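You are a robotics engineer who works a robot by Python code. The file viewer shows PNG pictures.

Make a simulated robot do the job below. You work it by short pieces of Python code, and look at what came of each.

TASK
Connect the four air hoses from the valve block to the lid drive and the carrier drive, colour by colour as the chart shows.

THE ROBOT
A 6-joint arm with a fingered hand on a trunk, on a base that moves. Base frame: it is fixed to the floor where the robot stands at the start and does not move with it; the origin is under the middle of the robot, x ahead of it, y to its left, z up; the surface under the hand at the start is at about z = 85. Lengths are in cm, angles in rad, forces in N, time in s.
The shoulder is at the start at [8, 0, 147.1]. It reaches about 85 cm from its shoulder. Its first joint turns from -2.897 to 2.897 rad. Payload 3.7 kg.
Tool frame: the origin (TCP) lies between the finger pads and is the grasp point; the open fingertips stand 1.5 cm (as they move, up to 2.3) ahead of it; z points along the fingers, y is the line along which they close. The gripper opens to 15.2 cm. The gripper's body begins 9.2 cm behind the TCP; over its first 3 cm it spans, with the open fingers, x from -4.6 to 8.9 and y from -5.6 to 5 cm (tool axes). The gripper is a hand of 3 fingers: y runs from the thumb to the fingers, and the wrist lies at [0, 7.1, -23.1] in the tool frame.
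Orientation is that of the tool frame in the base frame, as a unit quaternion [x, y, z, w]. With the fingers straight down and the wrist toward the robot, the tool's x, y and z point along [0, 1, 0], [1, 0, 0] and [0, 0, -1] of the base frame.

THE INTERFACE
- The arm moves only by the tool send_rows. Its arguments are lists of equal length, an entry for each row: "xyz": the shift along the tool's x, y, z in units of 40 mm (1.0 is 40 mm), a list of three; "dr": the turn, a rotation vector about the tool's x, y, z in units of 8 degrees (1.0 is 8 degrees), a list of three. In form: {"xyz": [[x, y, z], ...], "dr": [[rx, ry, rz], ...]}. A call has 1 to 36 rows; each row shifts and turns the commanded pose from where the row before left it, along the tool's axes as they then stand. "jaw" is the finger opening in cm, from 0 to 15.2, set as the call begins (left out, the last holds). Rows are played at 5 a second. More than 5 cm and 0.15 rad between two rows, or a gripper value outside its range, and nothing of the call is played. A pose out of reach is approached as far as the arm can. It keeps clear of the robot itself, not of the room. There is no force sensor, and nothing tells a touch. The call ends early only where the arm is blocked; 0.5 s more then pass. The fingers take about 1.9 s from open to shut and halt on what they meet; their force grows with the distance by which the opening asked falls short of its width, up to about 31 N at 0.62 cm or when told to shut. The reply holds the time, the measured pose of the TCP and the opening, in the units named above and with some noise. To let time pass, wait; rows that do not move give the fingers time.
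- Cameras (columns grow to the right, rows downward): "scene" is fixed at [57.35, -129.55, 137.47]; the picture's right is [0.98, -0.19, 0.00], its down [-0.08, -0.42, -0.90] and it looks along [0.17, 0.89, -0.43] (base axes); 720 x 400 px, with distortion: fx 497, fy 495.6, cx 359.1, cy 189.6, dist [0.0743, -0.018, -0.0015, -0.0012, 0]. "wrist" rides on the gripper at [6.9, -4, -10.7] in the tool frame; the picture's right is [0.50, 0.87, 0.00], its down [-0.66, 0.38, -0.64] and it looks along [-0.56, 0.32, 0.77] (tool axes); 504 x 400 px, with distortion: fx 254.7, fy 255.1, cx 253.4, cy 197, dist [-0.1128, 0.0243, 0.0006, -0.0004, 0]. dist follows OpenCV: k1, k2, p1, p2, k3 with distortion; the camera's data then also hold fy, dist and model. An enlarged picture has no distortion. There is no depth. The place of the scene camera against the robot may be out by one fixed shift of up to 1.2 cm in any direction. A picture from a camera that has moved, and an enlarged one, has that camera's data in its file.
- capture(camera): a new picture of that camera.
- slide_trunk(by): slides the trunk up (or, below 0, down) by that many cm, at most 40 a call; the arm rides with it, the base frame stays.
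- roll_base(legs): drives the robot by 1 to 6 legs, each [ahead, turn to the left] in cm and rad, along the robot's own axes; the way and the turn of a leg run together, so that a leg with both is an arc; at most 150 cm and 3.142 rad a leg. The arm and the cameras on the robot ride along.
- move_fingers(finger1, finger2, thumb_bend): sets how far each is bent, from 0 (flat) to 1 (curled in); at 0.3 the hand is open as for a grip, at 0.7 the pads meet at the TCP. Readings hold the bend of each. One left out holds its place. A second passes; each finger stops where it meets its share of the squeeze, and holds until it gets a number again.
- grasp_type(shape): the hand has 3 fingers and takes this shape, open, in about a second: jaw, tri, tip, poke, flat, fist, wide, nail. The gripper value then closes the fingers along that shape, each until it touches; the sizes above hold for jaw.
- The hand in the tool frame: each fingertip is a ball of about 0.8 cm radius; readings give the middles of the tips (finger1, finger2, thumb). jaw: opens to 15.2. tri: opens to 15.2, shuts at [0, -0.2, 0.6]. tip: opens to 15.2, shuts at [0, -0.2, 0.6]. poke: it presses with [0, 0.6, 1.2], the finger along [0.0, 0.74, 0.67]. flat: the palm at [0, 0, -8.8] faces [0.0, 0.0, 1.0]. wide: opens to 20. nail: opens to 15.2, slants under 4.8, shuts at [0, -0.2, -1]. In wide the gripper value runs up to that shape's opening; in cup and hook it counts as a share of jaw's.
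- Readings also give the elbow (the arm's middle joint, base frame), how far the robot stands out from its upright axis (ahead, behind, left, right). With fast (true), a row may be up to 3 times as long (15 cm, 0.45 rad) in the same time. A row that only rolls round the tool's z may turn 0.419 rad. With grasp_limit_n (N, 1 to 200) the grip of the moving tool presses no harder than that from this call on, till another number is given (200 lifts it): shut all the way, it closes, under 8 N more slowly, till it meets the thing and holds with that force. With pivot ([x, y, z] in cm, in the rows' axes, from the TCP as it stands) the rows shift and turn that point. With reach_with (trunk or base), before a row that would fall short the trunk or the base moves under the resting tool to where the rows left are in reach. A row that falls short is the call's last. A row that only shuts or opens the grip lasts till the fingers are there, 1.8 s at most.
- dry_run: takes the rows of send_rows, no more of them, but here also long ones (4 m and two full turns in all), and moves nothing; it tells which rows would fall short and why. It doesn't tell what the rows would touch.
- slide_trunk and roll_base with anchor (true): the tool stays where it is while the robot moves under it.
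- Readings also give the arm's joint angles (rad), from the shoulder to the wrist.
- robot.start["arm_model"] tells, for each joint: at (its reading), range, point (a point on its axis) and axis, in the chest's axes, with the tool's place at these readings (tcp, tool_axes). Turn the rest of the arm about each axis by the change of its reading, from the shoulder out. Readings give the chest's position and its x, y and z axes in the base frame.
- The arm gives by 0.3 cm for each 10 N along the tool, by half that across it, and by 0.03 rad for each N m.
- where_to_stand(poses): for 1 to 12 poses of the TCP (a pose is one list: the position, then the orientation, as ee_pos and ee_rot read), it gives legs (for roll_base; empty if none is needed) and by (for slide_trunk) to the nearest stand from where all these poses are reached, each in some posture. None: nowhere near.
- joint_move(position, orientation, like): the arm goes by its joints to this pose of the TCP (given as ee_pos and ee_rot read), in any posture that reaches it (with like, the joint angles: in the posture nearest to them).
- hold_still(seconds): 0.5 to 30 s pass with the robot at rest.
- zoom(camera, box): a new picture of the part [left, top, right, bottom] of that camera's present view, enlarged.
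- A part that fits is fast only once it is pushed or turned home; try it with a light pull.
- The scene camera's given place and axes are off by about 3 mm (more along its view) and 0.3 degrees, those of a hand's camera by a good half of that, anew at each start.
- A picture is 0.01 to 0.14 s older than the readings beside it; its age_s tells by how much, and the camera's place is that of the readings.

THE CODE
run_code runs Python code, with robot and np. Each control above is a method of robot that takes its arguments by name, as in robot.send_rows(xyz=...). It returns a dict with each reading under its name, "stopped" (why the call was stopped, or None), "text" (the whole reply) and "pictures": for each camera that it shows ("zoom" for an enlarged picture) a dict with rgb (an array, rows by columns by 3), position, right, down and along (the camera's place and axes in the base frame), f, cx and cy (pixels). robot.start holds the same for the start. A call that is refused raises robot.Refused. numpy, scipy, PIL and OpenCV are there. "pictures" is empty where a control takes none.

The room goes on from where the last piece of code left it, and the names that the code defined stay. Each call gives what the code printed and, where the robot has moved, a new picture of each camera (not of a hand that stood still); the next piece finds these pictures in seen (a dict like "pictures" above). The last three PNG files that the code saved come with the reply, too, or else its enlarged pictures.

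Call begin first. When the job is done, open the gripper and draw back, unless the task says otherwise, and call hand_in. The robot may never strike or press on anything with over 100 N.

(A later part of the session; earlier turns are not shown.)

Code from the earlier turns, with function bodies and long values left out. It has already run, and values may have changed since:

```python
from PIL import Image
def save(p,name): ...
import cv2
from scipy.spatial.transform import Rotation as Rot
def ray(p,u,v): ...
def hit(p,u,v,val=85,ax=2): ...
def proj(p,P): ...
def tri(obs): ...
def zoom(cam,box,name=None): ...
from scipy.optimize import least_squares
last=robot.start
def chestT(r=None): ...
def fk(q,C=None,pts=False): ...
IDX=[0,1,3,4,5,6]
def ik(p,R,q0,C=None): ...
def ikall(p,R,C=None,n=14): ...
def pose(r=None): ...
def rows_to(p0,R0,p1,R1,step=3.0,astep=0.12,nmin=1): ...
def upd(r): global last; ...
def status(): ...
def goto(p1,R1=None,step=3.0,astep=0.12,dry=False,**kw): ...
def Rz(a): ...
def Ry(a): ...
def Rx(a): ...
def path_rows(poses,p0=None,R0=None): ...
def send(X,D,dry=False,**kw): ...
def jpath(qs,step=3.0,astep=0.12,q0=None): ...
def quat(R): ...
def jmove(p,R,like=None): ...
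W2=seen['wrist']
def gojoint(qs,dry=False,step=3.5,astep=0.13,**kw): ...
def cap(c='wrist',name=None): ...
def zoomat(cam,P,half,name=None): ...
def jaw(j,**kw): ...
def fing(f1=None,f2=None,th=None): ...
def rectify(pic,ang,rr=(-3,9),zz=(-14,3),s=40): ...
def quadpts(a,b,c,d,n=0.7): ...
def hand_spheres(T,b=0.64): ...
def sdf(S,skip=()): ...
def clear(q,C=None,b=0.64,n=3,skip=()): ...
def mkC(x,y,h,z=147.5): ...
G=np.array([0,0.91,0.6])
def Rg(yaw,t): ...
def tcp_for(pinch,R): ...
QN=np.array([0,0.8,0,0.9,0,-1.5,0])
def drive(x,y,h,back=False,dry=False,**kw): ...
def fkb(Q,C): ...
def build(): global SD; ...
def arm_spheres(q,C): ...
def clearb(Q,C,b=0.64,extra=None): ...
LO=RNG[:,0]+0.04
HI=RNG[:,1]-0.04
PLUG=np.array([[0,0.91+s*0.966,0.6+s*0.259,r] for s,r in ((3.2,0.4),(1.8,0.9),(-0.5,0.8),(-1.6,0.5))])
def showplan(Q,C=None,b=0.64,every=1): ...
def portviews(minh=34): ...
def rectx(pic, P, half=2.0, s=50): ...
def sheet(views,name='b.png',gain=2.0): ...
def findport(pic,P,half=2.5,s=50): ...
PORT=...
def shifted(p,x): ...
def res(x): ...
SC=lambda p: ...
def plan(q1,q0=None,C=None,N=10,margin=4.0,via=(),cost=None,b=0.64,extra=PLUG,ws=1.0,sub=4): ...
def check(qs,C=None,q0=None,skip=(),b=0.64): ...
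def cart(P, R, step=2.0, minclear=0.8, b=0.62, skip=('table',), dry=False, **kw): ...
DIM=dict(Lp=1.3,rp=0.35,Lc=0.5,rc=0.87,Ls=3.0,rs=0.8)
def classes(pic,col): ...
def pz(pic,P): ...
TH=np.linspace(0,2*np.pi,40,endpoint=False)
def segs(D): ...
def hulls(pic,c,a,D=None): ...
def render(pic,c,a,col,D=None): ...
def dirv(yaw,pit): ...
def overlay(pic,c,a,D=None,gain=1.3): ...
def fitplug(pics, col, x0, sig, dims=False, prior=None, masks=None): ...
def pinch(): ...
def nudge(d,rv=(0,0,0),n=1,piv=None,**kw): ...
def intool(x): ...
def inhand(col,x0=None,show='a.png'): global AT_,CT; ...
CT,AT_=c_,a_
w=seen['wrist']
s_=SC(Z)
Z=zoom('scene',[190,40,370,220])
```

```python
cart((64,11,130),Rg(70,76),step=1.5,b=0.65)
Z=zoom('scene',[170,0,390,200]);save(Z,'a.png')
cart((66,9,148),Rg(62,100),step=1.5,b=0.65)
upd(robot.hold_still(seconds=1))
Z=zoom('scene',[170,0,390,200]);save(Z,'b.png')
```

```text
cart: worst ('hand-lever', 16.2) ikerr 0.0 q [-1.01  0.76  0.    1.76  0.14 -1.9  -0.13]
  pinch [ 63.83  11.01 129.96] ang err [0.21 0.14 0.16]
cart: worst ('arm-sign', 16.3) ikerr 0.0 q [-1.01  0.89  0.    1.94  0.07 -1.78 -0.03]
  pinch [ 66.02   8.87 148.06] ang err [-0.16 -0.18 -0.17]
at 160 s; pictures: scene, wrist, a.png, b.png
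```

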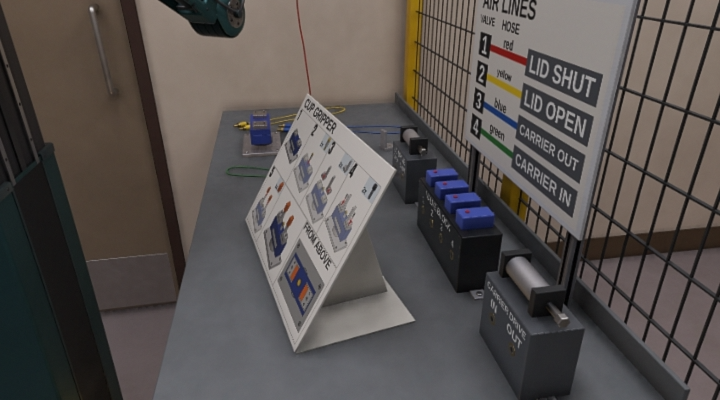

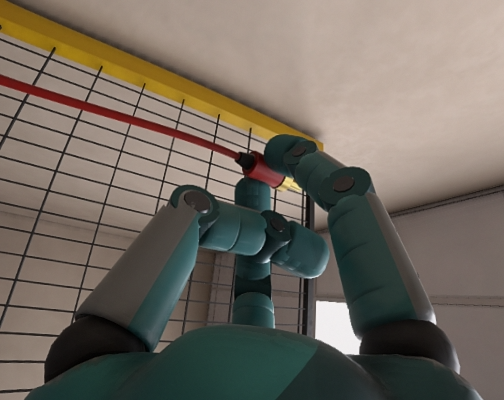

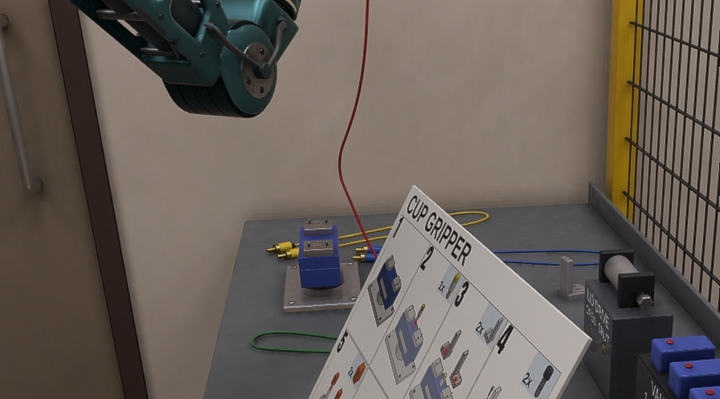

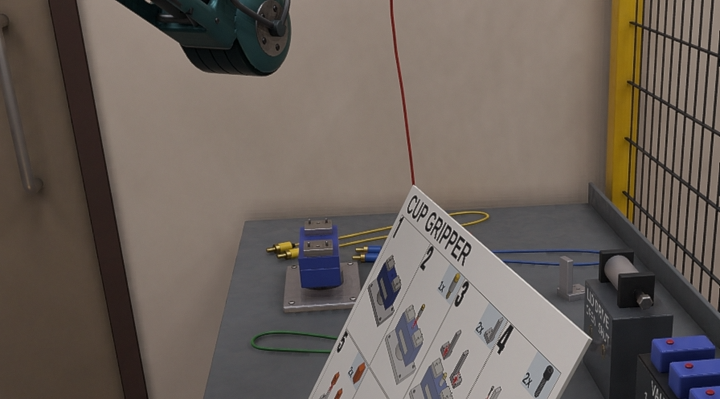

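```python
ims=[]
for i in range(6):
    Z=zoom('scene',[250,0,370,130]);ims.append(Z['rgb'][:,200:480]);upd(robot.hold_still(seconds=0.5))
Image.fromarray(np.hstack(ims)).save('a.png')
s_=SC(cap('scene'));print(proj(s_,pinch()-[0,0,30]),proj(s_,pinch()-[0,0,48]),hit(s_,298,2,9,1),hit(s_,310,94,9,1))
```

```text
[298.27  30.28] [302.12  97.49] [ 66.36   9.   124.92] [ 68.26   9.   100.9 ]
at 167 s; pictures: scene, wrist, a.png
```

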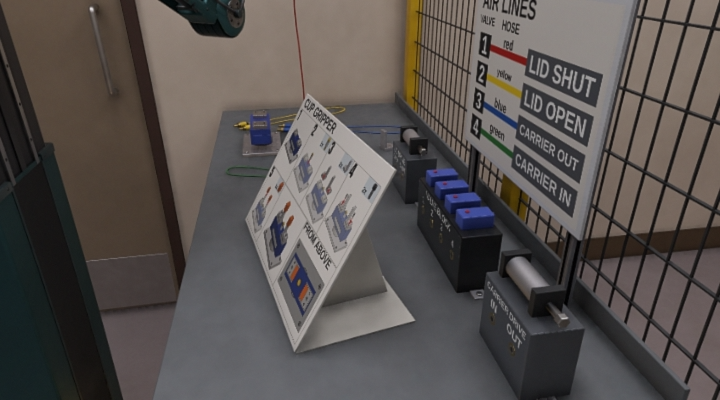

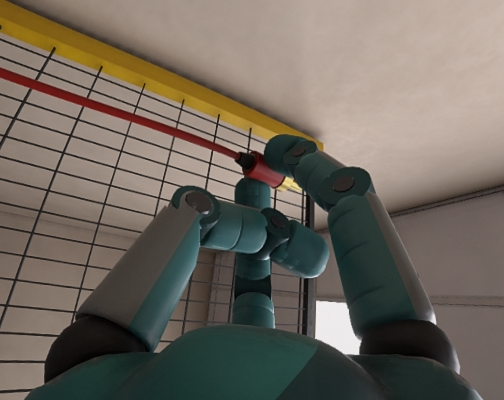

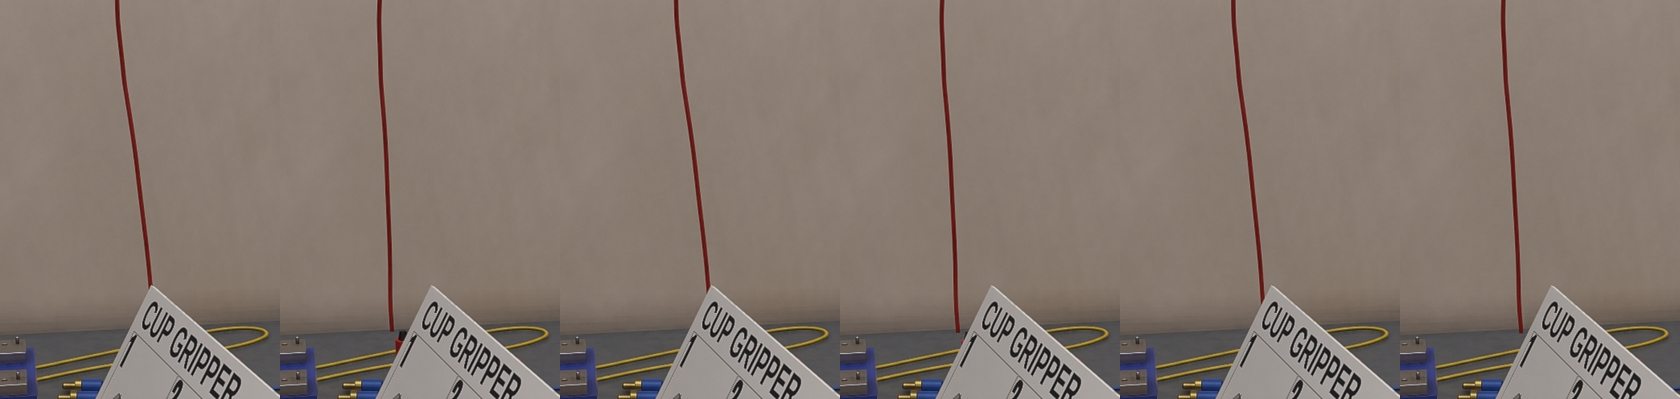

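```python
def softik(P,a,q0,C=None,wa=6.0,wq=1.0,margin=4,wroll=2.0):
    C=chestT() if C is None else C;q0=np.array(q0,float)
    def full(x):
        q=np.zeros(7);q[IDX]=x;return q
    def res(x):
        q=full(x);d,p,R=clearb(q,C,0.65,PLUG);p=p[0];R=R[0]
        return np.r_[p+R@G-P,wa*(R@np.array([0,0.966,0.259])-a),wq*(x-q0[IDX]),wroll*R[2,0],0.7*np.maximum(0,margin-d[0])]
    s=least_squares(res,np.clip(q0[IDX],LO[IDX]+1e-3,HI[IDX]-1e-3),bounds=(LO[IDX],HI[IDX]),max_nfev=80,diff_step=1e-4)
    return full(s.x)
def softpath(L,C=None,q0=None,**kw):
    q=np.array(last['joint angles']) if q0 is None else q0;Q=[];C_=chestT() if C is None else C
    for P,yaw,pit in L:
        q=softik(np.array(P,float),dirv(yaw,pit),q,C,**kw);Q.append(q);T=fk(q,C_);a=T[:3,:3]@np.array([0,0.966,0.259])
        print(q,(T[:3,3]+T[:3,:3]@G).round(1),'plug yaw/pitch',round(np.degrees(np.arctan2(a[1],a[0]))),round(np.degrees(np.arcsin(a[2]))),'roll',round(T[2,0],2),clear(q,C,0.65,2))
    return Q
upd(robot.slide_trunk(by=2.9));status()
Q=softpath([((66,8,162),60,88),((63,-8,162),50,90),((62,-22,160),30,90),((62,-22,144),0,90),((70,-23,134),0,70),((79,-26,122),-10,55),((84,-35,110),-15,32),((82.5,-42,99),-10,15)])
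```

```text
p [ 65.85   8.56 149.87] z [0.46 0.87 0.17] x [-0.88  0.47  0.  ] open 4.24 q [-1.    0.89  0.    1.94  0.08 -1.78 -0.02] base [25.38, -46.49, -0.01] chest z 147.68
[-1.    1.15  0.    1.88  0.08 -1.91 -0.01] [ 66.   8. 162.] plug yaw/pitch 60 89 roll 0.0 [('arm-sign', 25.4), ('arm-lever', 33.8)]
[-0.45  1.04  0.    2.18  1.13 -1.97  0.07] [ 63.   -7.9 162. ] plug yaw/pitch -101 86 roll -0.01 [('arm-sign', 16.7), ('arm-board', 29.4)]
[-0.    1.02  0.    2.3   1.68 -1.97  0.19] [ 62. -22. 160.] plug yaw/pitch -104 89 roll -0.01 [('arm-sign', 15.9), ('arm-board', 27.1)]
[-0.    0.46  0.    2.45  1.43 -1.97 -0.23] [ 62. -22. 144.] plug yaw/pitch -63 89 roll 0.01 [('arm-sign', 12.0), ('hand-sign', 23.0)]
[-0.01  0.3   0.    2.29  1.17 -1.94 -0.24] [ 70. -23. 134.] plug yaw/pitch 2 71 roll 0.3 [('arm-sign', 12.3), ('hand-sign', 14.3)]
[-0.09  0.19  0.    2.13  0.74 -1.75 -0.09] [ 79. -26. 122.] plug yaw/pitch -7 57 roll 0.44 [('hand-sign', 6.4), ('arm-sign', 9.7)]
[-0.16  0.32  0.    1.89  0.28 -1.96  0.36] [ 84. -35. 110.] plug yaw/pitch -14 33 roll 0.3 [('hand-sign', 4.7), ('arm-sign', 7.8)]
[-0.27  0.38  0.    1.49 -0.09 -1.97  0.61] [ 81.7 -41.8  99.5] plug yaw/pitch -19 23 roll -0.13 [('arm-sign', 3.5), ('hand-sign', 3.5)]
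at 171 s; pictures: scene, wrist
```

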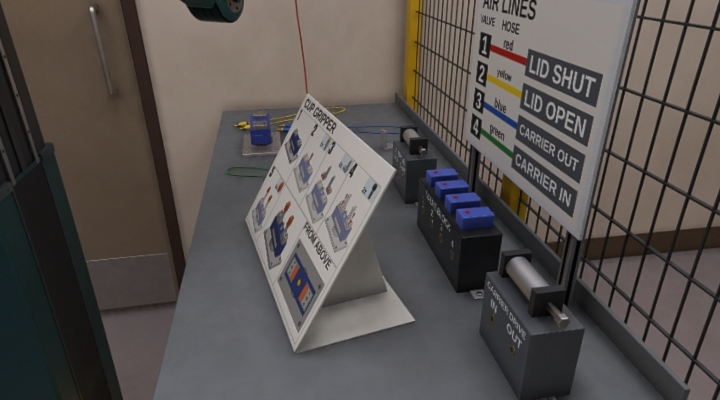

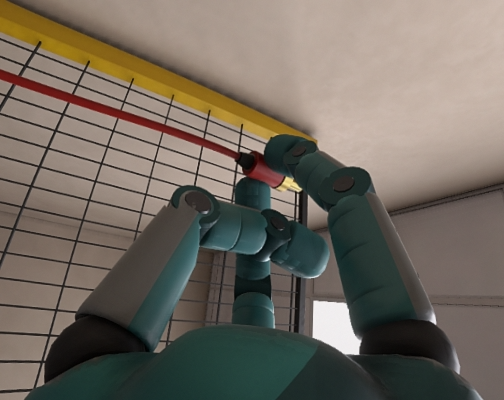

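```python
def gosmooth(Qs,vmax=1.6,amax=0.09,**kw):
    q0=np.array(last['joint angles']);K=np.array([q0,*Qs]);u=np.linspace(0,len(K)-1,40*len(Qs)+1)
    D=np.array([np.interp(u,np.arange(len(K)),K[:,j]) for j in range(7)]).T
    p,R,_=fkb(D,chestT());dl=np.linalg.norm(np.diff(p,axis=0),axis=1)/vmax
    da=Rot.from_matrix(np.einsum('nji,njk->nik',R[:-1],R[1:])).magnitude()/amax
    L=np.r_[0,np.cumsum(np.maximum(np.maximum(dl,da),1e-9))]
    # ease in and out over about one pendulum period
    n=int(np.ceil(L[-1]));v=np.convolve(np.ones(n),np.ones(min(7,n))/min(7,n));s=np.cumsum(v)/v.sum()*L[-1]
    Z=np.array([np.interp(s,L,D[:,j]) for j in range(7)]).T
    p,R,_=fkb(Z,chestT());T=fk(q0);pm,Rm=pose();dp=pm-T[:3,3];dR=Rm@T[:3,:3].T
    X,Dr=path_rows([(a+dp,dR@b) for a,b in zip(p,R)]);print(len(X),'rows')
    r=send(X,Dr,**kw);status();return r
check(Q[:4])
gosmooth(Q[:3],vmax=1.8)
gosmooth([Q[3]])
Z=zoom('scene',[170,0,390,240]);save(Z,'b.png')
```

```text
min clear [('arm-sign', 10.1), ('hand-sign', 23.0), ('arm-board', 27.1), ('arm-table', 28.2), ('arm-lever', 29.5)]
30 rows
p [ 61.88 -22.36 158.96] z [-0.02  0.96  0.29] x [-1.   -0.02 -0.  ] open 4.24 q [-0.    1.02  0.    2.31  1.68 -1.97  0.19] base [25.38, -46.49, -0.01] chest z 147.69
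17 rows
p [ 62.04 -22.41 142.92] z [0.05 0.96 0.27] x [-1.    0.05  0.01] open 4.24 q [ 0.    0.47  0.    2.45  1.43 -1.97 -0.24] base [25.38, -46.49, -0.01] chest z 147.69
at 184 s; pictures: scene, wrist, b.png
```

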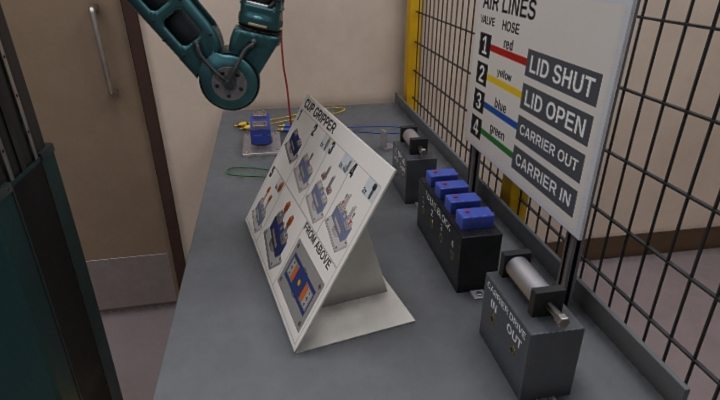

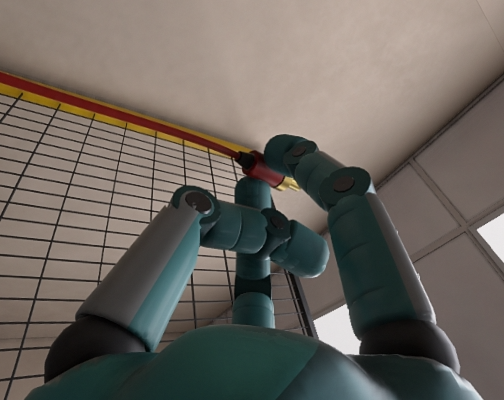

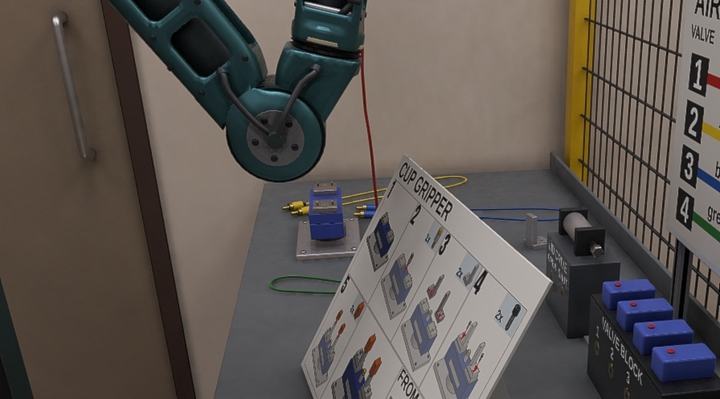

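```python
Q=softpath([((57,-23,143),0,90),((57.5,-23,139.5),0,88),((68,-23,133),0,70),((79,-25,122),-10,55),((84,-35,110),-15,32),((82.5,-42,99),-10,15)])
m=check(Q)
gosmooth(Q[:1]);upd(robot.hold_still(seconds=2));gosmooth(Q[1:4],vmax=1.5)
```

```text
[ 0.03  0.37  0.    2.53  1.56 -1.97 -0.27] [ 57. -23. 143.] plug yaw/pitch -93 87 roll -0.01 [('arm-sign', 13.8), ('hand-sign', 22.5)]
[ 0.04  0.25  0.    2.53  1.47 -1.97 -0.37] [ 57.5 -23.  139.5] plug yaw/pitch -45 88 roll 0.03 [('arm-sign', 15.0), ('hand-sign', 19.5)]
[ 0.    0.24  0.    2.31  1.2  -1.93 -0.29] [ 68. -23. 133.] plug yaw/pitch 2 72 roll 0.3 [('arm-sign', 13.2), ('hand-sign', 13.3)]
[-0.1   0.19  0.    2.1   0.77 -1.73 -0.12] [ 79. -25. 122.] plug yaw/pitch -7 57 roll 0.45 [('hand-sign', 6.3), ('arm-sign', 9.4)]
[-0.16  0.32  0.    1.89  0.29 -1.96  0.35] [ 84. -35. 110.] plug yaw/pitch -14 33 roll 0.31 [('hand-sign', 4.7), ('arm-sign', 7.7)]
[-0.27  0.38  0.    1.49 -0.09 -1.97  0.61] [ 81.7 -41.8  99.5] plug yaw/pitch -19 23 roll -0.13 [('arm-sign', 3.5), ('hand-sign', 3.5)]
min clear [('hand-sign', 3.3), ('hand-lidc', 3.3), ('arm-sign', 3.5), ('hand-valve', 3.7), ('hand-valves', 3.8)]
7 rows
p [ 57.07 -23.3  141.94] z [-0.05  0.95  0.31] x [-1.   -0.05  0.  ] open 4.24 q [ 0.03  0.37  0.    2.52  1.56 -1.97 -0.27] base [25.38, -46.49, -0.01] chest z 147.69
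27 rows
p [ 78.15 -25.19 121.3 ] z [ 0.69  0.72 -0.08] x [-0.62  0.64  0.45] open 4.24 q [-0.09  0.19  0.    2.09  0.78 -1.72 -0.12] base [25.38, -46.49, -0.01] chest z 147.69
at 194 s; pictures: scene, wrist
```

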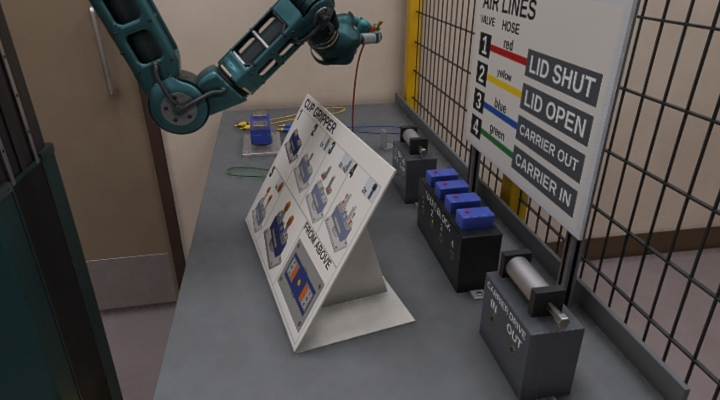

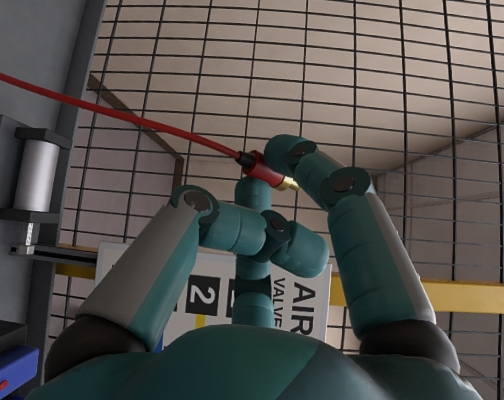

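```python
def totool(Z,pr=None):
    p,R_=pr or pose();Zt=dict(Z);Zt['position']=R_.T@(Z['position']-p)
    for k in ('right','down','along'):Zt[k]=R_.T@Z[k]
    return Zt
def xt0():return np.r_[CT,np.degrees(np.arctan2(AT_[1],AT_[0])),np.degrees(np.arcsin(AT_[2]))]
def crop(im,pic,P,h=130,sc=2):
    u,v=pz(pic,P).astype(int);u=np.clip(u,h,im.shape[1]-h);v=np.clip(v,h,im.shape[0]-h)
    return cv2.resize(im[v-h:v+h,u-h:u+h],None,fx=sc,fy=sc,interpolation=cv2.INTER_CUBIC)
def inhand2(col,sig=(0.4,0.5,0.4,8,12),scene=True):
    p,R_=pose();c=p+R_@CT;a=R_@AT_
    Zs=[totool(zoomat('wrist',c-1.0*a,60))]
    if scene:Zs.append(totool(SC(zoomat('scene',c,33))))
    x,cs=fitplug(Zs,col,xt0(),sig);print('in hand',x,round(cs))
    Image.fromarray(np.hstack([crop(overlay(Z,x[:3],dirv(x[3],x[4])),Z,x[:3]-1.0*dirv(x[3],x[4]),180,2) for Z in Zs])).save('a.png')
    return x,Zs
x,Zs=inhand2('red')
```

```text
in hand [ 0.15  2.18  1.67 97.94 14.24] 2322
at 194 s; pictures: a.png
```

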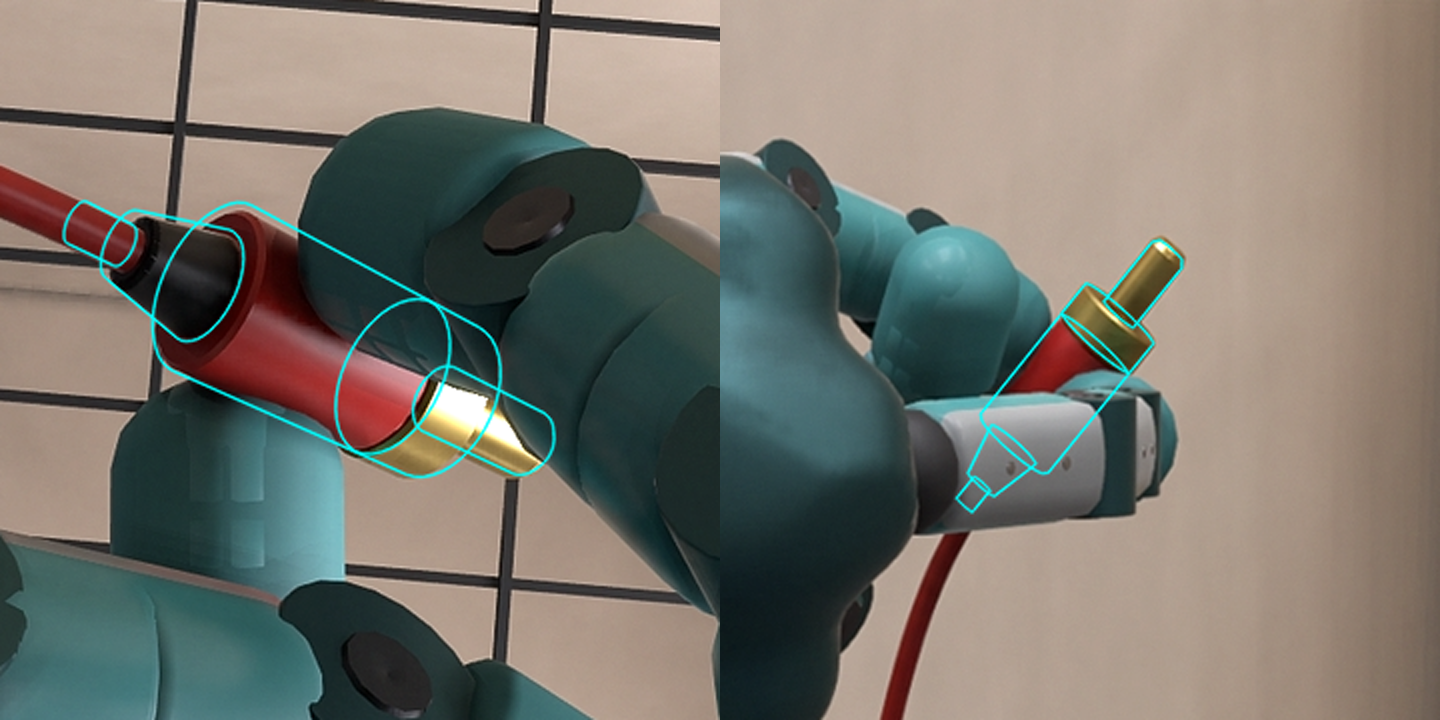

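```python
CT=np.array([0.0,2.25,1.85]);AT_=dirv(98,14)
def R_for(a_tool,a_w=(1,0,0),roll=0):
    a=np.array(a_tool);x=np.array([1.,0,0]);x=x-a*(x@a);x/=np.linalg.norm(x);Bt=np.c_[a,x,np.cross(a,x)]
    aw=np.array(a_w,float);y=np.cross([0,0,1.],aw);y/=np.linalg.norm(y);Bw=np.c_[aw,y,np.cross(aw,y)]
    return Rot.from_rotvec(aw*np.radians(roll)).as_matrix()@Bw@Bt.T
def ins_pose(port,gap,roll=0):
    R=R_for(AT_,roll=roll);return np.array(PORT[port])-[gap+DIM['Lp'],0,0]-R@CT,R
for gap in (1.0,0.3,-1.35):
    p1,R1=ins_pose('v1',gap);q,e=ik(p1,R1,QN);print(gap,p1+R1@G,q,round(e,2),clear(q,None,0.65,4))
p1,R1=ins_pose('v1',1.0);q1,e=ik(p1+[0,0,0.5],R1,QN)
Q2=plan(q1,q0=Q[4],via=[Q[5]],margin=3,N=8);showplan(Q2);m=check([Q[4],*Q2[1:]])
```

```text
1.0 [ 81.46 -45.32  91.54] [-0.03  0.63  0.    0.83 -0.05 -1.91 -0.12] 0.0 [('arm-sign', 2.0), ('hand-valve', 2.3), ('hand-valves', 3.5), ('hand-table', 5.7)]
0.3 [ 82.16 -45.32  91.54] [-0.03  0.67  0.    0.76 -0.05 -1.88 -0.12] 0.0 [('hand-valve', 1.6), ('arm-sign', 2.5), ('hand-valves', 2.8), ('hand-table', 5.7)]
-1.35 [ 83.81 -45.32  91.54] [-0.03  0.78  0.    0.53 -0.05 -1.76 -0.11] 0.0 [('hand-valve', 0.0), ('hand-valves', 1.2), ('arm-sign', 4.2), ('hand-lidc', 5.6)]
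[-0.16  0.32  0.    1.89  0.29 -1.96  0.35] [ 83.  -34.9 109.7] [ 0.77  0.18 -0.61] [('hand-sign', 4.7), ('arm-sign', 7.7)]
[-0.15  0.34  0.    1.76  0.26 -1.96  0.4 ] [ 82.8 -36.4 105.9] [ 0.7   0.1  -0.71] [('hand-sign', 3.8), ('hand-lidc', 5.4)]
[-0.15  0.36  0.    1.64  0.23 -1.97  0.44] [ 82.1 -37.6 102.5] [ 0.62  0.04 -0.78] [('hand-lidc', 3.2), ('hand-sign', 3.4)]
[-0.15  0.38  0.    1.53  0.22 -1.97  0.44] [ 81.3 -38.   99.6] [ 0.55  0.02 -0.84] [('hand-lidc', 3.3), ('hand-sign', 3.6)]
[-0.16  0.41  0.    1.41  0.23 -1.97  0.44] [ 80.6 -37.5  97.5] [ 0.48  0.02 -0.88] [('arm-sign', 3.0), ('hand-valve', 3.8)]
[-0.16  0.46  0.    1.3   0.23 -1.97  0.42] [ 80.6 -37.   96.4] [ 0.42  0.02 -0.91] [('arm-sign', 2.5), ('hand-valve', 3.6)]
[-0.15  0.52  0.    1.17  0.22 -1.97  0.37] [ 80.8 -37.2  95.4] [ 0.37  0.04 -0.93] [('arm-sign', 2.3), ('hand-valve', 3.2)]
[-0.13  0.57  0.    1.04  0.2  -1.97  0.24] [ 80.9 -37.5  94.6] [ 0.32  0.08 -0.95] [('arm-sign', 2.5), ('hand-valve', 2.7)]
[-0.1   0.6   0.    0.93  0.12 -1.97  0.06] [ 80.1 -39.9  93.1] [ 0.25  0.09 -0.96] [('arm-sign', 2.2), ('hand-valve', 3.0)]
[-0.03  0.63  0.    0.86 -0.05 -1.94 -0.12] [ 80.4 -45.5  92.4] [ 0.24  0.03 -0.97] [('arm-sign', 2.1), ('hand-valve', 2.3)]
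min clear [('arm-sign', 2.1), ('hand-valve', 2.3), ('hand-lidc', 3.0), ('hand-lid', 3.2), ('hand-sign', 3.4)]
at 194 s; pictures: none, as the robot has not moved
```

```python
gosmooth([Q[4],*Q2[1:]],vmax=1.5)
def look(port,col,fit=True):
    p,R_=pose();c=p+R_@CT;a=R_@AT_;P=np.array(PORT[port])
    Zw=zoomat('wrist',(c+P)/2-0.8*a,60);Zs=SC(zoomat('scene',(c+P)/2,33))
    return Zw,Zs
Zw,Zs=look('v1','red');save(Zw,'a.png');save(Zs,'b.png')
```

```text
35 rows
p [ 80.43 -45.59  92.46] z [ 0.24  0.03 -0.97] x [-0.13  0.99  0.  ] open 4.24 q [-0.03  0.63  0.    0.86 -0.05 -1.94 -0.12] base [25.38, -46.49, -0.01] chest z 147.69
at 202 s; pictures: scene, wrist, a.png, b.png
```

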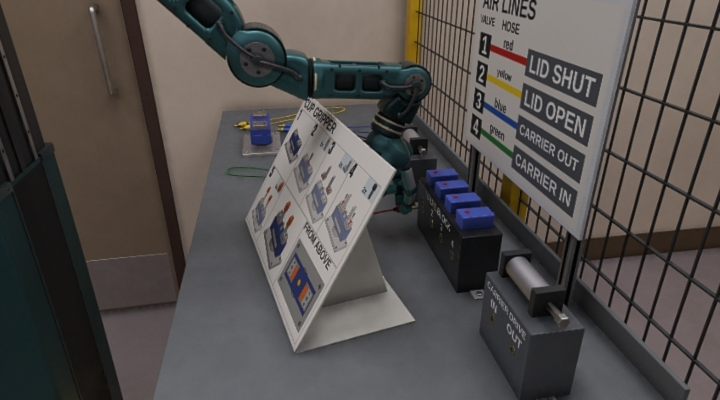

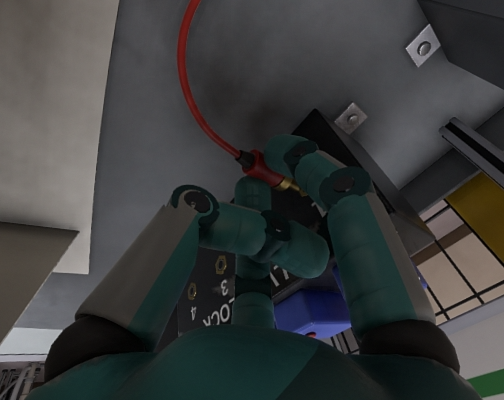

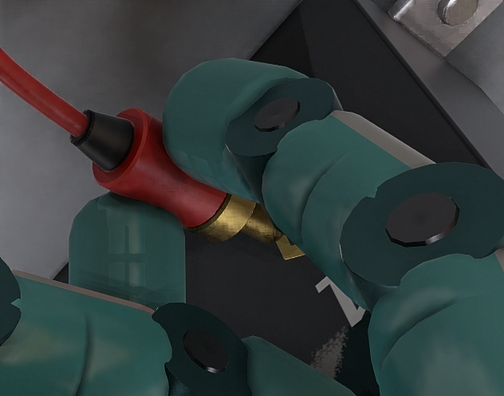

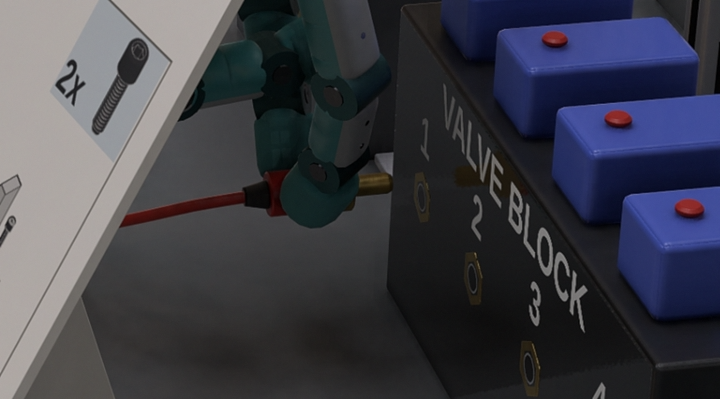

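```python
def drawport(im,pic,P,col=(255,0,255)):
    ring=np.array(P)+0.45*np.c_[0*TH,np.cos(TH),np.sin(TH)];cv2.polylines(im,[(pz(pic,ring)*16).astype(np.int32)],True,col,1,cv2.LINE_AA,4)
def portmask(pic,P,r=1.05):
    ring=np.array(P)+r*np.c_[0*TH,np.cos(TH),np.sin(TH)];m=np.ones(pic['rgb'].shape[:2],np.uint8);cv2.fillConvexPoly(m,pz(pic,ring).astype(np.int32),0);return m
def measure(port,col,refs=(),sig=(0.5,0.5,0.5,6,6),gain=1.6):
    P=np.array(PORT[port]);Zw,Zs=look(port,col)
    Ps,a,b=findport(Zs,P,1.8);print('port in scene',Ps-P,round(a,2),round(b,2))
    if a>0.45 and np.linalg.norm(Ps-P)<0.5:Zs['position']=Zs['position']-(Ps-P)
    ds=[]
    for k in refs:
        Pk=np.array(PORT[k]);Zk=zoomat('wrist',Pk,34);Pw,a,b=findport(Zk,Pk,1.8);print('  ref',k,Pw-Pk,round(a,2),round(b,2))
        if a>0.7:ds.append(Pw-Pk)
    p,R_=pose();c=p+R_@CT;a=R_@AT_
    x0=np.r_[c,np.degrees(np.arctan2(a[1],a[0])),np.degrees(np.arcsin(a[2]))]
    x,cs=fitplug([Zw,Zs],col,x0,sig,masks=[portmask(Zw,P),portmask(Zs,P)])
    a=dirv(x[3],x[4]);tip=x[:3]+a*DIM['Lp']
    print('expected',x0,'\nfit',x,round(cs),'\ntip - port',tip-P,'collar - port',x[:3]-P,'in tool',*intool(x))
    ims=[]
    for Z in (Zw,Zs):
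        im=overlay(Z,x[:3],a,gain=gain);drawport(im,Z,P);ims.append(cv2.resize(crop(im,Z,x[:3]-0.6*a,160 if Z is Zw else 120,1),(720,720),interpolation=cv2.INTER_CUBIC))
    Image.fromarray(np.hstack(ims)).save('a.png')
    return x,Zw,Zs
x,Zw,Zs=measure('v1','red',refs=('v3','v4'))
```

```text
port in scene [ 0.    0.29 -0.19] 0.86 0.54
  ref v3 [ 0.   -0.23 -0.23] 0.92 0.5
  ref v4 [ 0.   -0.29 -0.23] 0.91 0.55
expected [ 83.04 -45.25  91.22  -0.48   0.02] 
fit [ 82.81 -45.14  91.33  -0.78   1.64] 592 
tip - port [-1.25 -0.06  0.7 ] collar - port [-2.59 -0.04  0.67] in tool [0.15 2.06 1.69] [-0.14  0.97  0.21]
at 202 s; pictures: a.png
```

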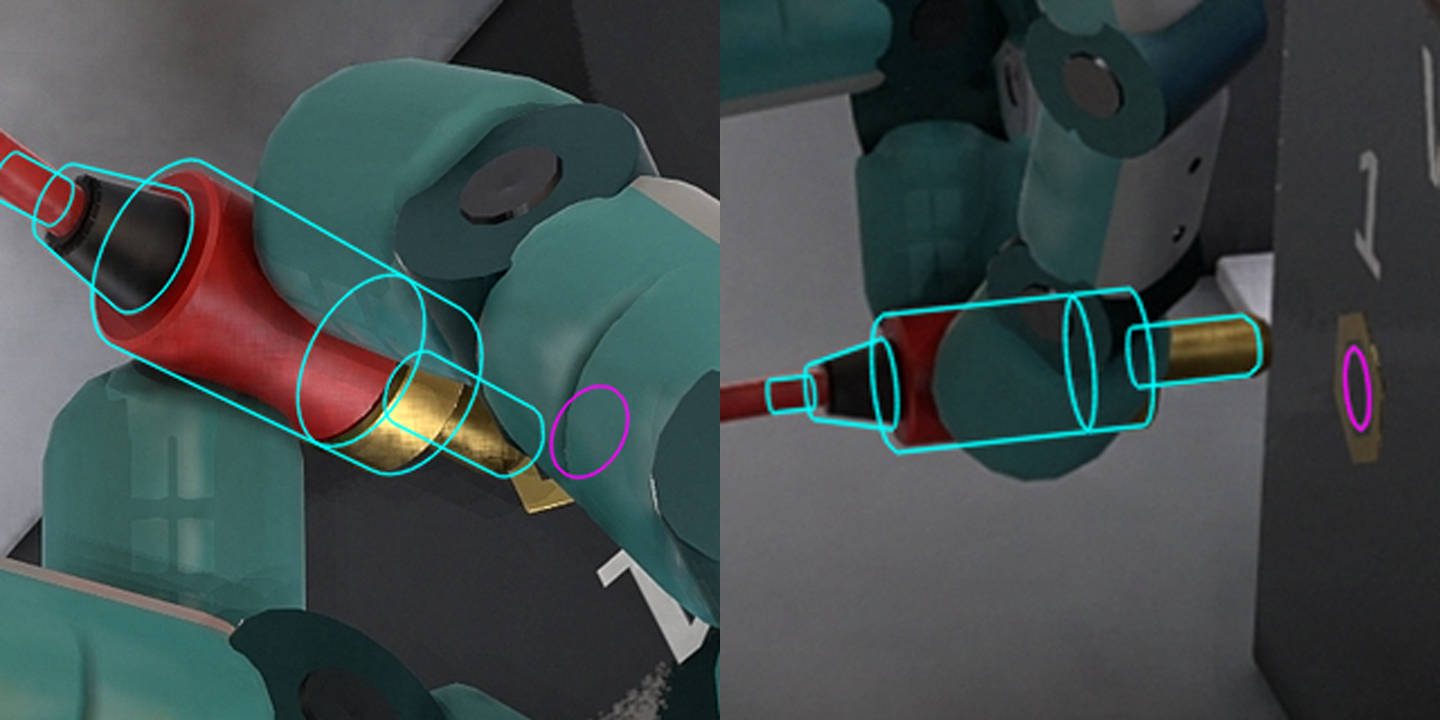

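```python
def perp(o,r,P):
    d=P-o;return d-r*(d@r)
def measure(port,col,refs=(),gain=1.6,show=True,pscene=True):
    P=np.array(PORT[port]);Zw,Zs=look(port,col)
    if port in SOFF:Zs['position']=Zs['position']-SOFF[port]
    else:
        Ps,a,b=findport(Zs,P,1.8);print('port in scene',Ps-P,round(a,2),round(b,2))
        if a>0.6 and np.linalg.norm(Ps-P)<0.7:
            o,r=ray(Zs,*pz(Zs,Ps));SOFF[port]=-perp(o,r,P);Zs['position']=Zs['position']-SOFF[port]
    RR=[]
    for k in refs:
        Pk=np.array(PORT[k]);Zk=zoomat('wrist',Pk,34);Pw,a,b=findport(Zk,Pk,1.8);print('  ref',k,Pw-Pk,round(a,2),round(b,2))
        if a>0.7:RR.append((ray(Zk,*pz(Zk,Pw)),Pk))
    p,R_=pose();c=p+R_@CT;a=R_@AT_
    x0=np.r_[c,np.degrees(np.arctan2(a[1],a[0])),np.degrees(np.arcsin(a[2]))]
    mw,ms=portmask(Zw,P),portmask(Zs,P)
    x,cs=fitplug([Zw,Zs],col,x0,(0.5,0.5,0.5,6,6),masks=[mw,ms])
    xw,_=fitplug([Zw],col,x,(0.1,0.1,0.1,.3,.3),masks=[mw]);xs,_=fitplug([Zs],col,x,(0.1,0.1,0.1,.3,.3),masks=[ms])
    a=dirv(x[3],x[4]);tipof=lambda x,s:x[:3]+s*dirv(x[3],x[4])
    rw=ray(Zw,*pz(Zw,xw[:3]));rs=ray(Zs,*pz(Zs,tipof(xs,0.8)))
    def res(y):
        out=[perp(rw[0]+y[3:],rw[1],y[:3])/0.04,perp(*rs,y[:3]+0.8*a)/0.04,y[3:]/0.15]
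        for (o,r),Pk in RR:out.append(perp(o+y[3:],r,Pk)/0.08)
        return np.concatenate(out)
    y=least_squares(res,np.r_[x[:3],0,0,0]).x;xf=np.r_[y[:3],x[3:]];tip=y[:3]+a*DIM['Lp']
    xt=xf.copy();xt[:3]-=y[3:]
    print('cam off',y[3:],'| yaw,pitch',x[3:],'\nTIP - PORT',tip-P,'collar - port',y[:3]-P,'| in tool',*intool(xt),'pinch',pinch())
    if show:
        Zw=dict(Zw);Zw['position']=Zw['position']+y[3:];ims=[]
        for Z in (Zw,Zs):
            im=overlay(Z,xf[:3],a,gain=gain);drawport(im,Z,P);ims.append(cv2.resize(crop(im,Z,xf[:3]-0.6*a,160 if Z is Zw else 120,1),(600,600),interpolation=cv2.INTER_CUBIC))
        Image.fromarray(np.hstack(ims)).save('a.png')
    global MT;MT=intool(xt)
    return tip-P,xf
SOFF={}
d,x=measure('v1','red',refs=('v3','v4'))
CT,AT_=MT
fing(None,None,0.9)
nudge((-d[0]-0.5,-d[1],-d[2]),n=3)
d,x=measure('v1','red',refs=('v3','v4'))
```

```text
port in scene [ 0.    0.29 -0.19] 0.87 0.55
  ref v3 [ 0.   -0.23 -0.23] 0.92 0.5
  ref v4 [ 0.   -0.29 -0.23] 0.91 0.56
cam off [0.13 0.03 0.09] | yaw,pitch [-0.75  1.6 ] 
TIP - PORT [-1.18 -0.1   0.75] collar - port [-2.53 -0.08  0.71] | in tool [0.08 1.98 1.72] [-0.14  0.97  0.21] pinch [ 81.45 -45.46  92.1 ]
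[0.62, 0.67, 0.91] [[1.38, 0.78, 1.42], [-1.02, 0.64, 0.76], [0.03, 2.24, -2.26]] 2.56
  ref v3 [ 0.   -0.25 -0.25] 0.94 0.52
  ref v4 [ 0.   -0.31 -0.23] 0.91 0.57
cam off [0.14 0.03 0.1 ] | yaw,pitch [-1.59  3.61] 
TIP - PORT [-0.48 -0.09 -0.1 ] collar - port [-1.83 -0.05 -0.18] | in tool [0.05 2.01 1.77] [-0.15  0.97  0.18] pinch [ 82.09 -45.4   91.24]
at 204 s; pictures: scene, wrist, a.png
```

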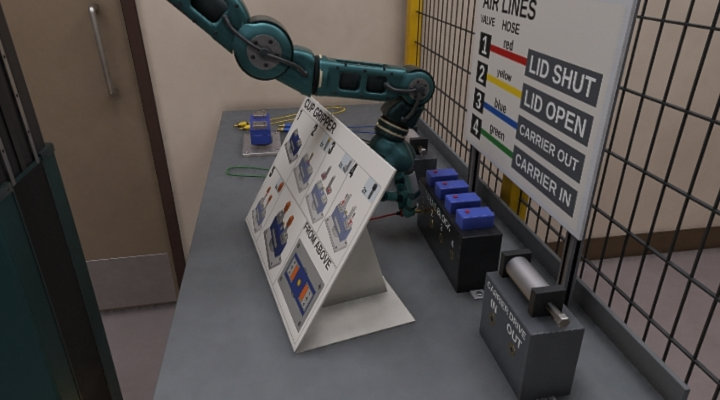

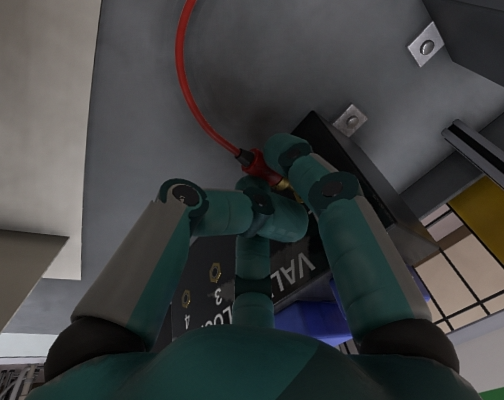

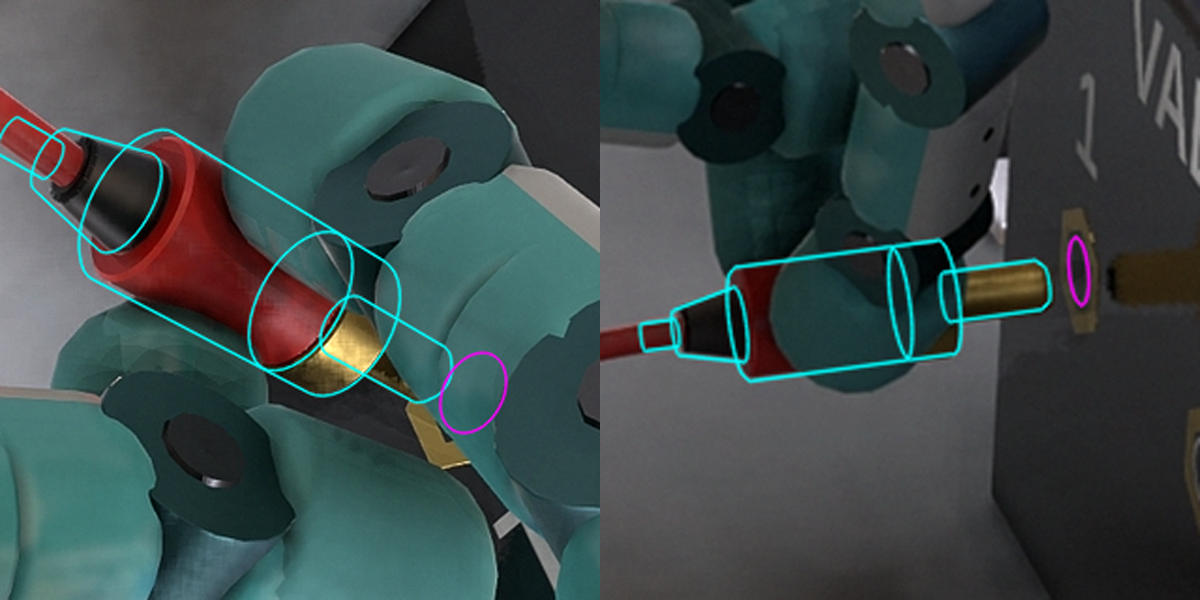

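```python
CT,AT_=MT
tipT=CT+AT_*DIM['Lp']
nudge((0.3,-d[1],-d[2]),rv=(0,1.5,1.2),n=2,piv=tipT)
d,x=measure('v1','red',refs=('v3','v4'));print(last['fingertips'])
```

```text
ref v3 [ 0.    0.05 -0.13] 0.9 0.39
  ref v4 [ 0.    0.07 -0.13] 0.88 0.44
cam off [ 0.01 -0.06  0.12] | yaw,pitch [-0.27  1.82] 
TIP - PORT [-0.16 -0.08 -0.03] collar - port [-1.51 -0.08 -0.08] | in tool [0.05 2.13 1.82] [-0.15  0.97  0.18] pinch [ 82.46 -45.38  91.4 ]
[[1.38, 0.78, 1.42], [-1.02, 0.64, 0.76], [0.03, 2.24, -2.26]]
at 205 s; pictures: scene, wrist, a.png
```

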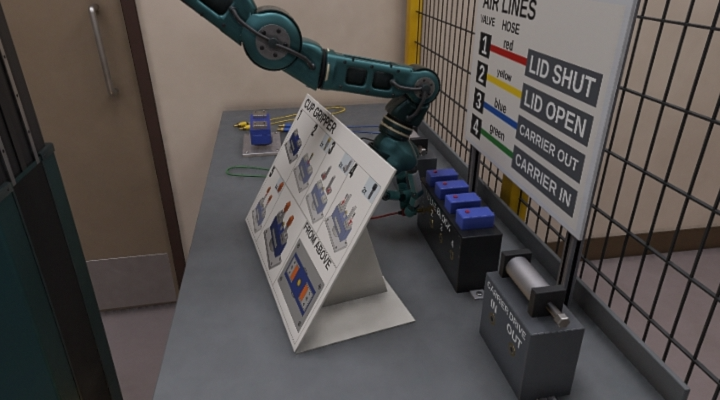

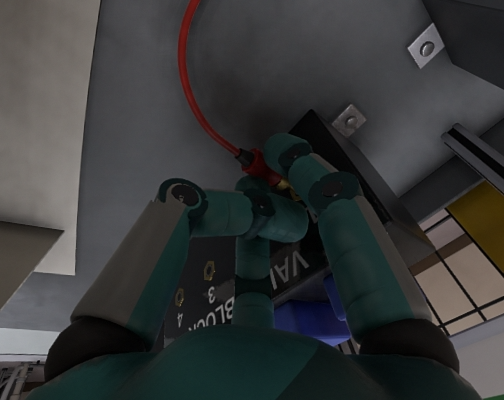

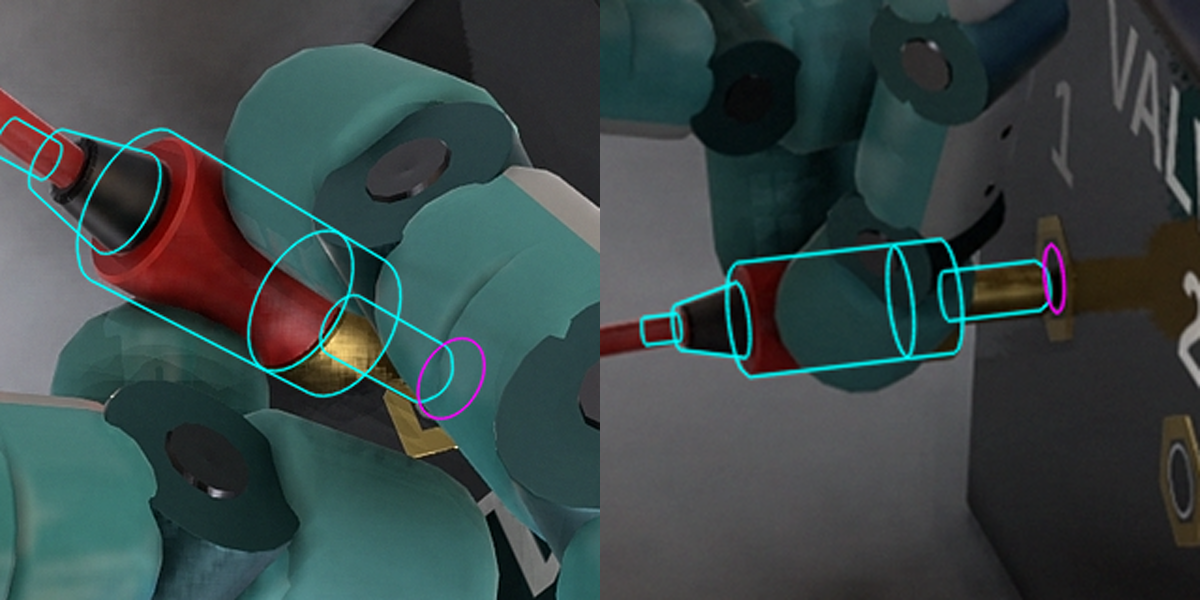

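```python
CT,AT_=MT
nudge((0.1,0.08,0.03));nudge((0.6,0,0),n=3)
d,x=measure('v1','red',refs=('v3','v4'));print(last['fingertips'])
```

```text
ref v3 [ 0.   -0.05 -0.13] 0.91 0.42
  ref v4 [ 0.   -0.05 -0.17] 0.53 0.54
cam off [ 0.08 -0.01  0.1 ] | yaw,pitch [-0.23  0.95] 
TIP - PORT [0.34 0.04 0.07] collar - port [-1.01  0.05  0.05] | in tool [0.1  1.97 1.88] [-0.15  0.97  0.2 ] pinch [ 83.03 -45.33  91.63]
[[1.38, 0.78, 1.42], [-1.02, 0.64, 0.76], [0.03, 2.24, -2.26]]
at 206 s; pictures: scene, wrist, a.png
```

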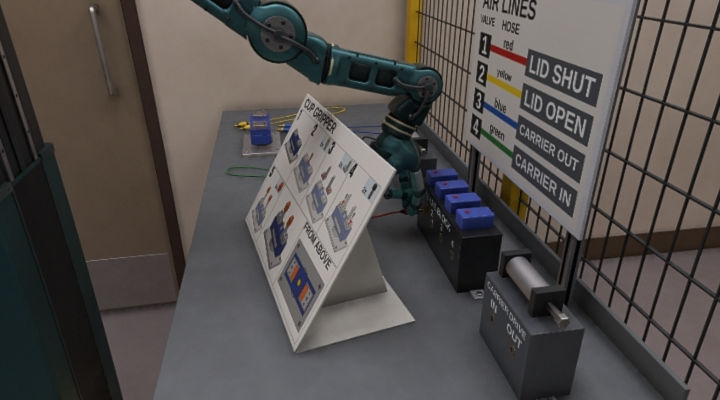

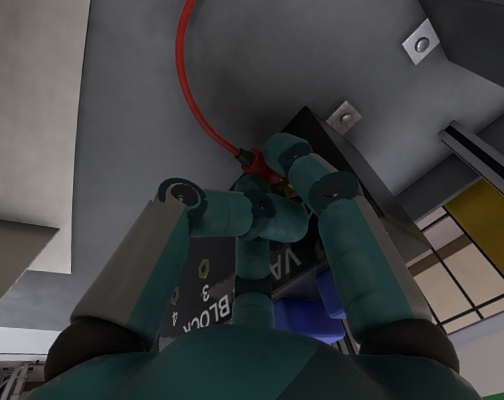

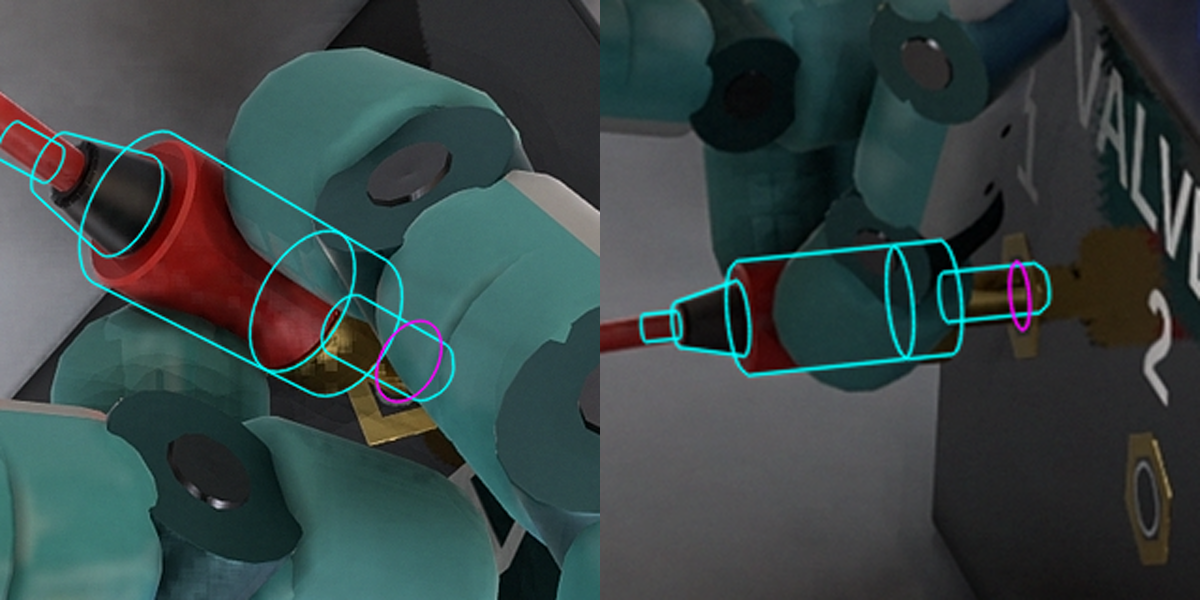

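```python
nudge((0.5,0,0),n=3)
d,x=measure('v1','red',refs=('v3','v4'));print(last['fingertips'],last['joint angles'])
import shutil;shutil.copy('a.png','b.png')
nudge((0.5,0,0),n=3)
d,x=measure('v1','red',refs=('v3','v4'));print(last['fingertips'],last['joint angles'])
```

```text
ref v3 [0.   0.17 0.03] 0.88 0.35
  ref v4 [0.   0.27 0.05] 0.29 0.09
cam off [-0.06 -0.05  0.02] | yaw,pitch [-2.16 -0.93] 
TIP - PORT [ 0.72 -0.07 -0.22] collar - port [-0.63 -0.02 -0.2 ] | in tool [0.07 2.17 1.96] [-0.18  0.96  0.22] pinch [ 83.34 -45.36  91.5 ]
[[1.38, 0.78, 1.42], [-1.02, 0.64, 0.76], [0.03, 2.24, -2.26]] [-0.03, 0.841, 0.0, 0.41, -0.058, -1.731, -0.12]
  ref v3 [ 0.   -0.03 -0.07] 0.91 0.44
  ref v4 [ 0.   -0.21  0.57] 0.16 0.29
cam off [-0.   -0.01  0.01] | yaw,pitch [-2.03 -1.99] 
TIP - PORT [ 0.8  -0.03 -0.28] collar - port [-0.55  0.02 -0.23] | in tool [0.09 1.94 2.03] [-0.18  0.95  0.24] pinch [ 83.58 -45.35  91.6 ]
[[1.38, 0.78, 1.42], [-0.92, 0.57, 0.92], [0.03, 2.24, -2.26]] [-0.03, 0.904, 0.0, 0.265, -0.056, -1.653, -0.115]
at 208 s; pictures: scene, wrist, b.png, a.png
```

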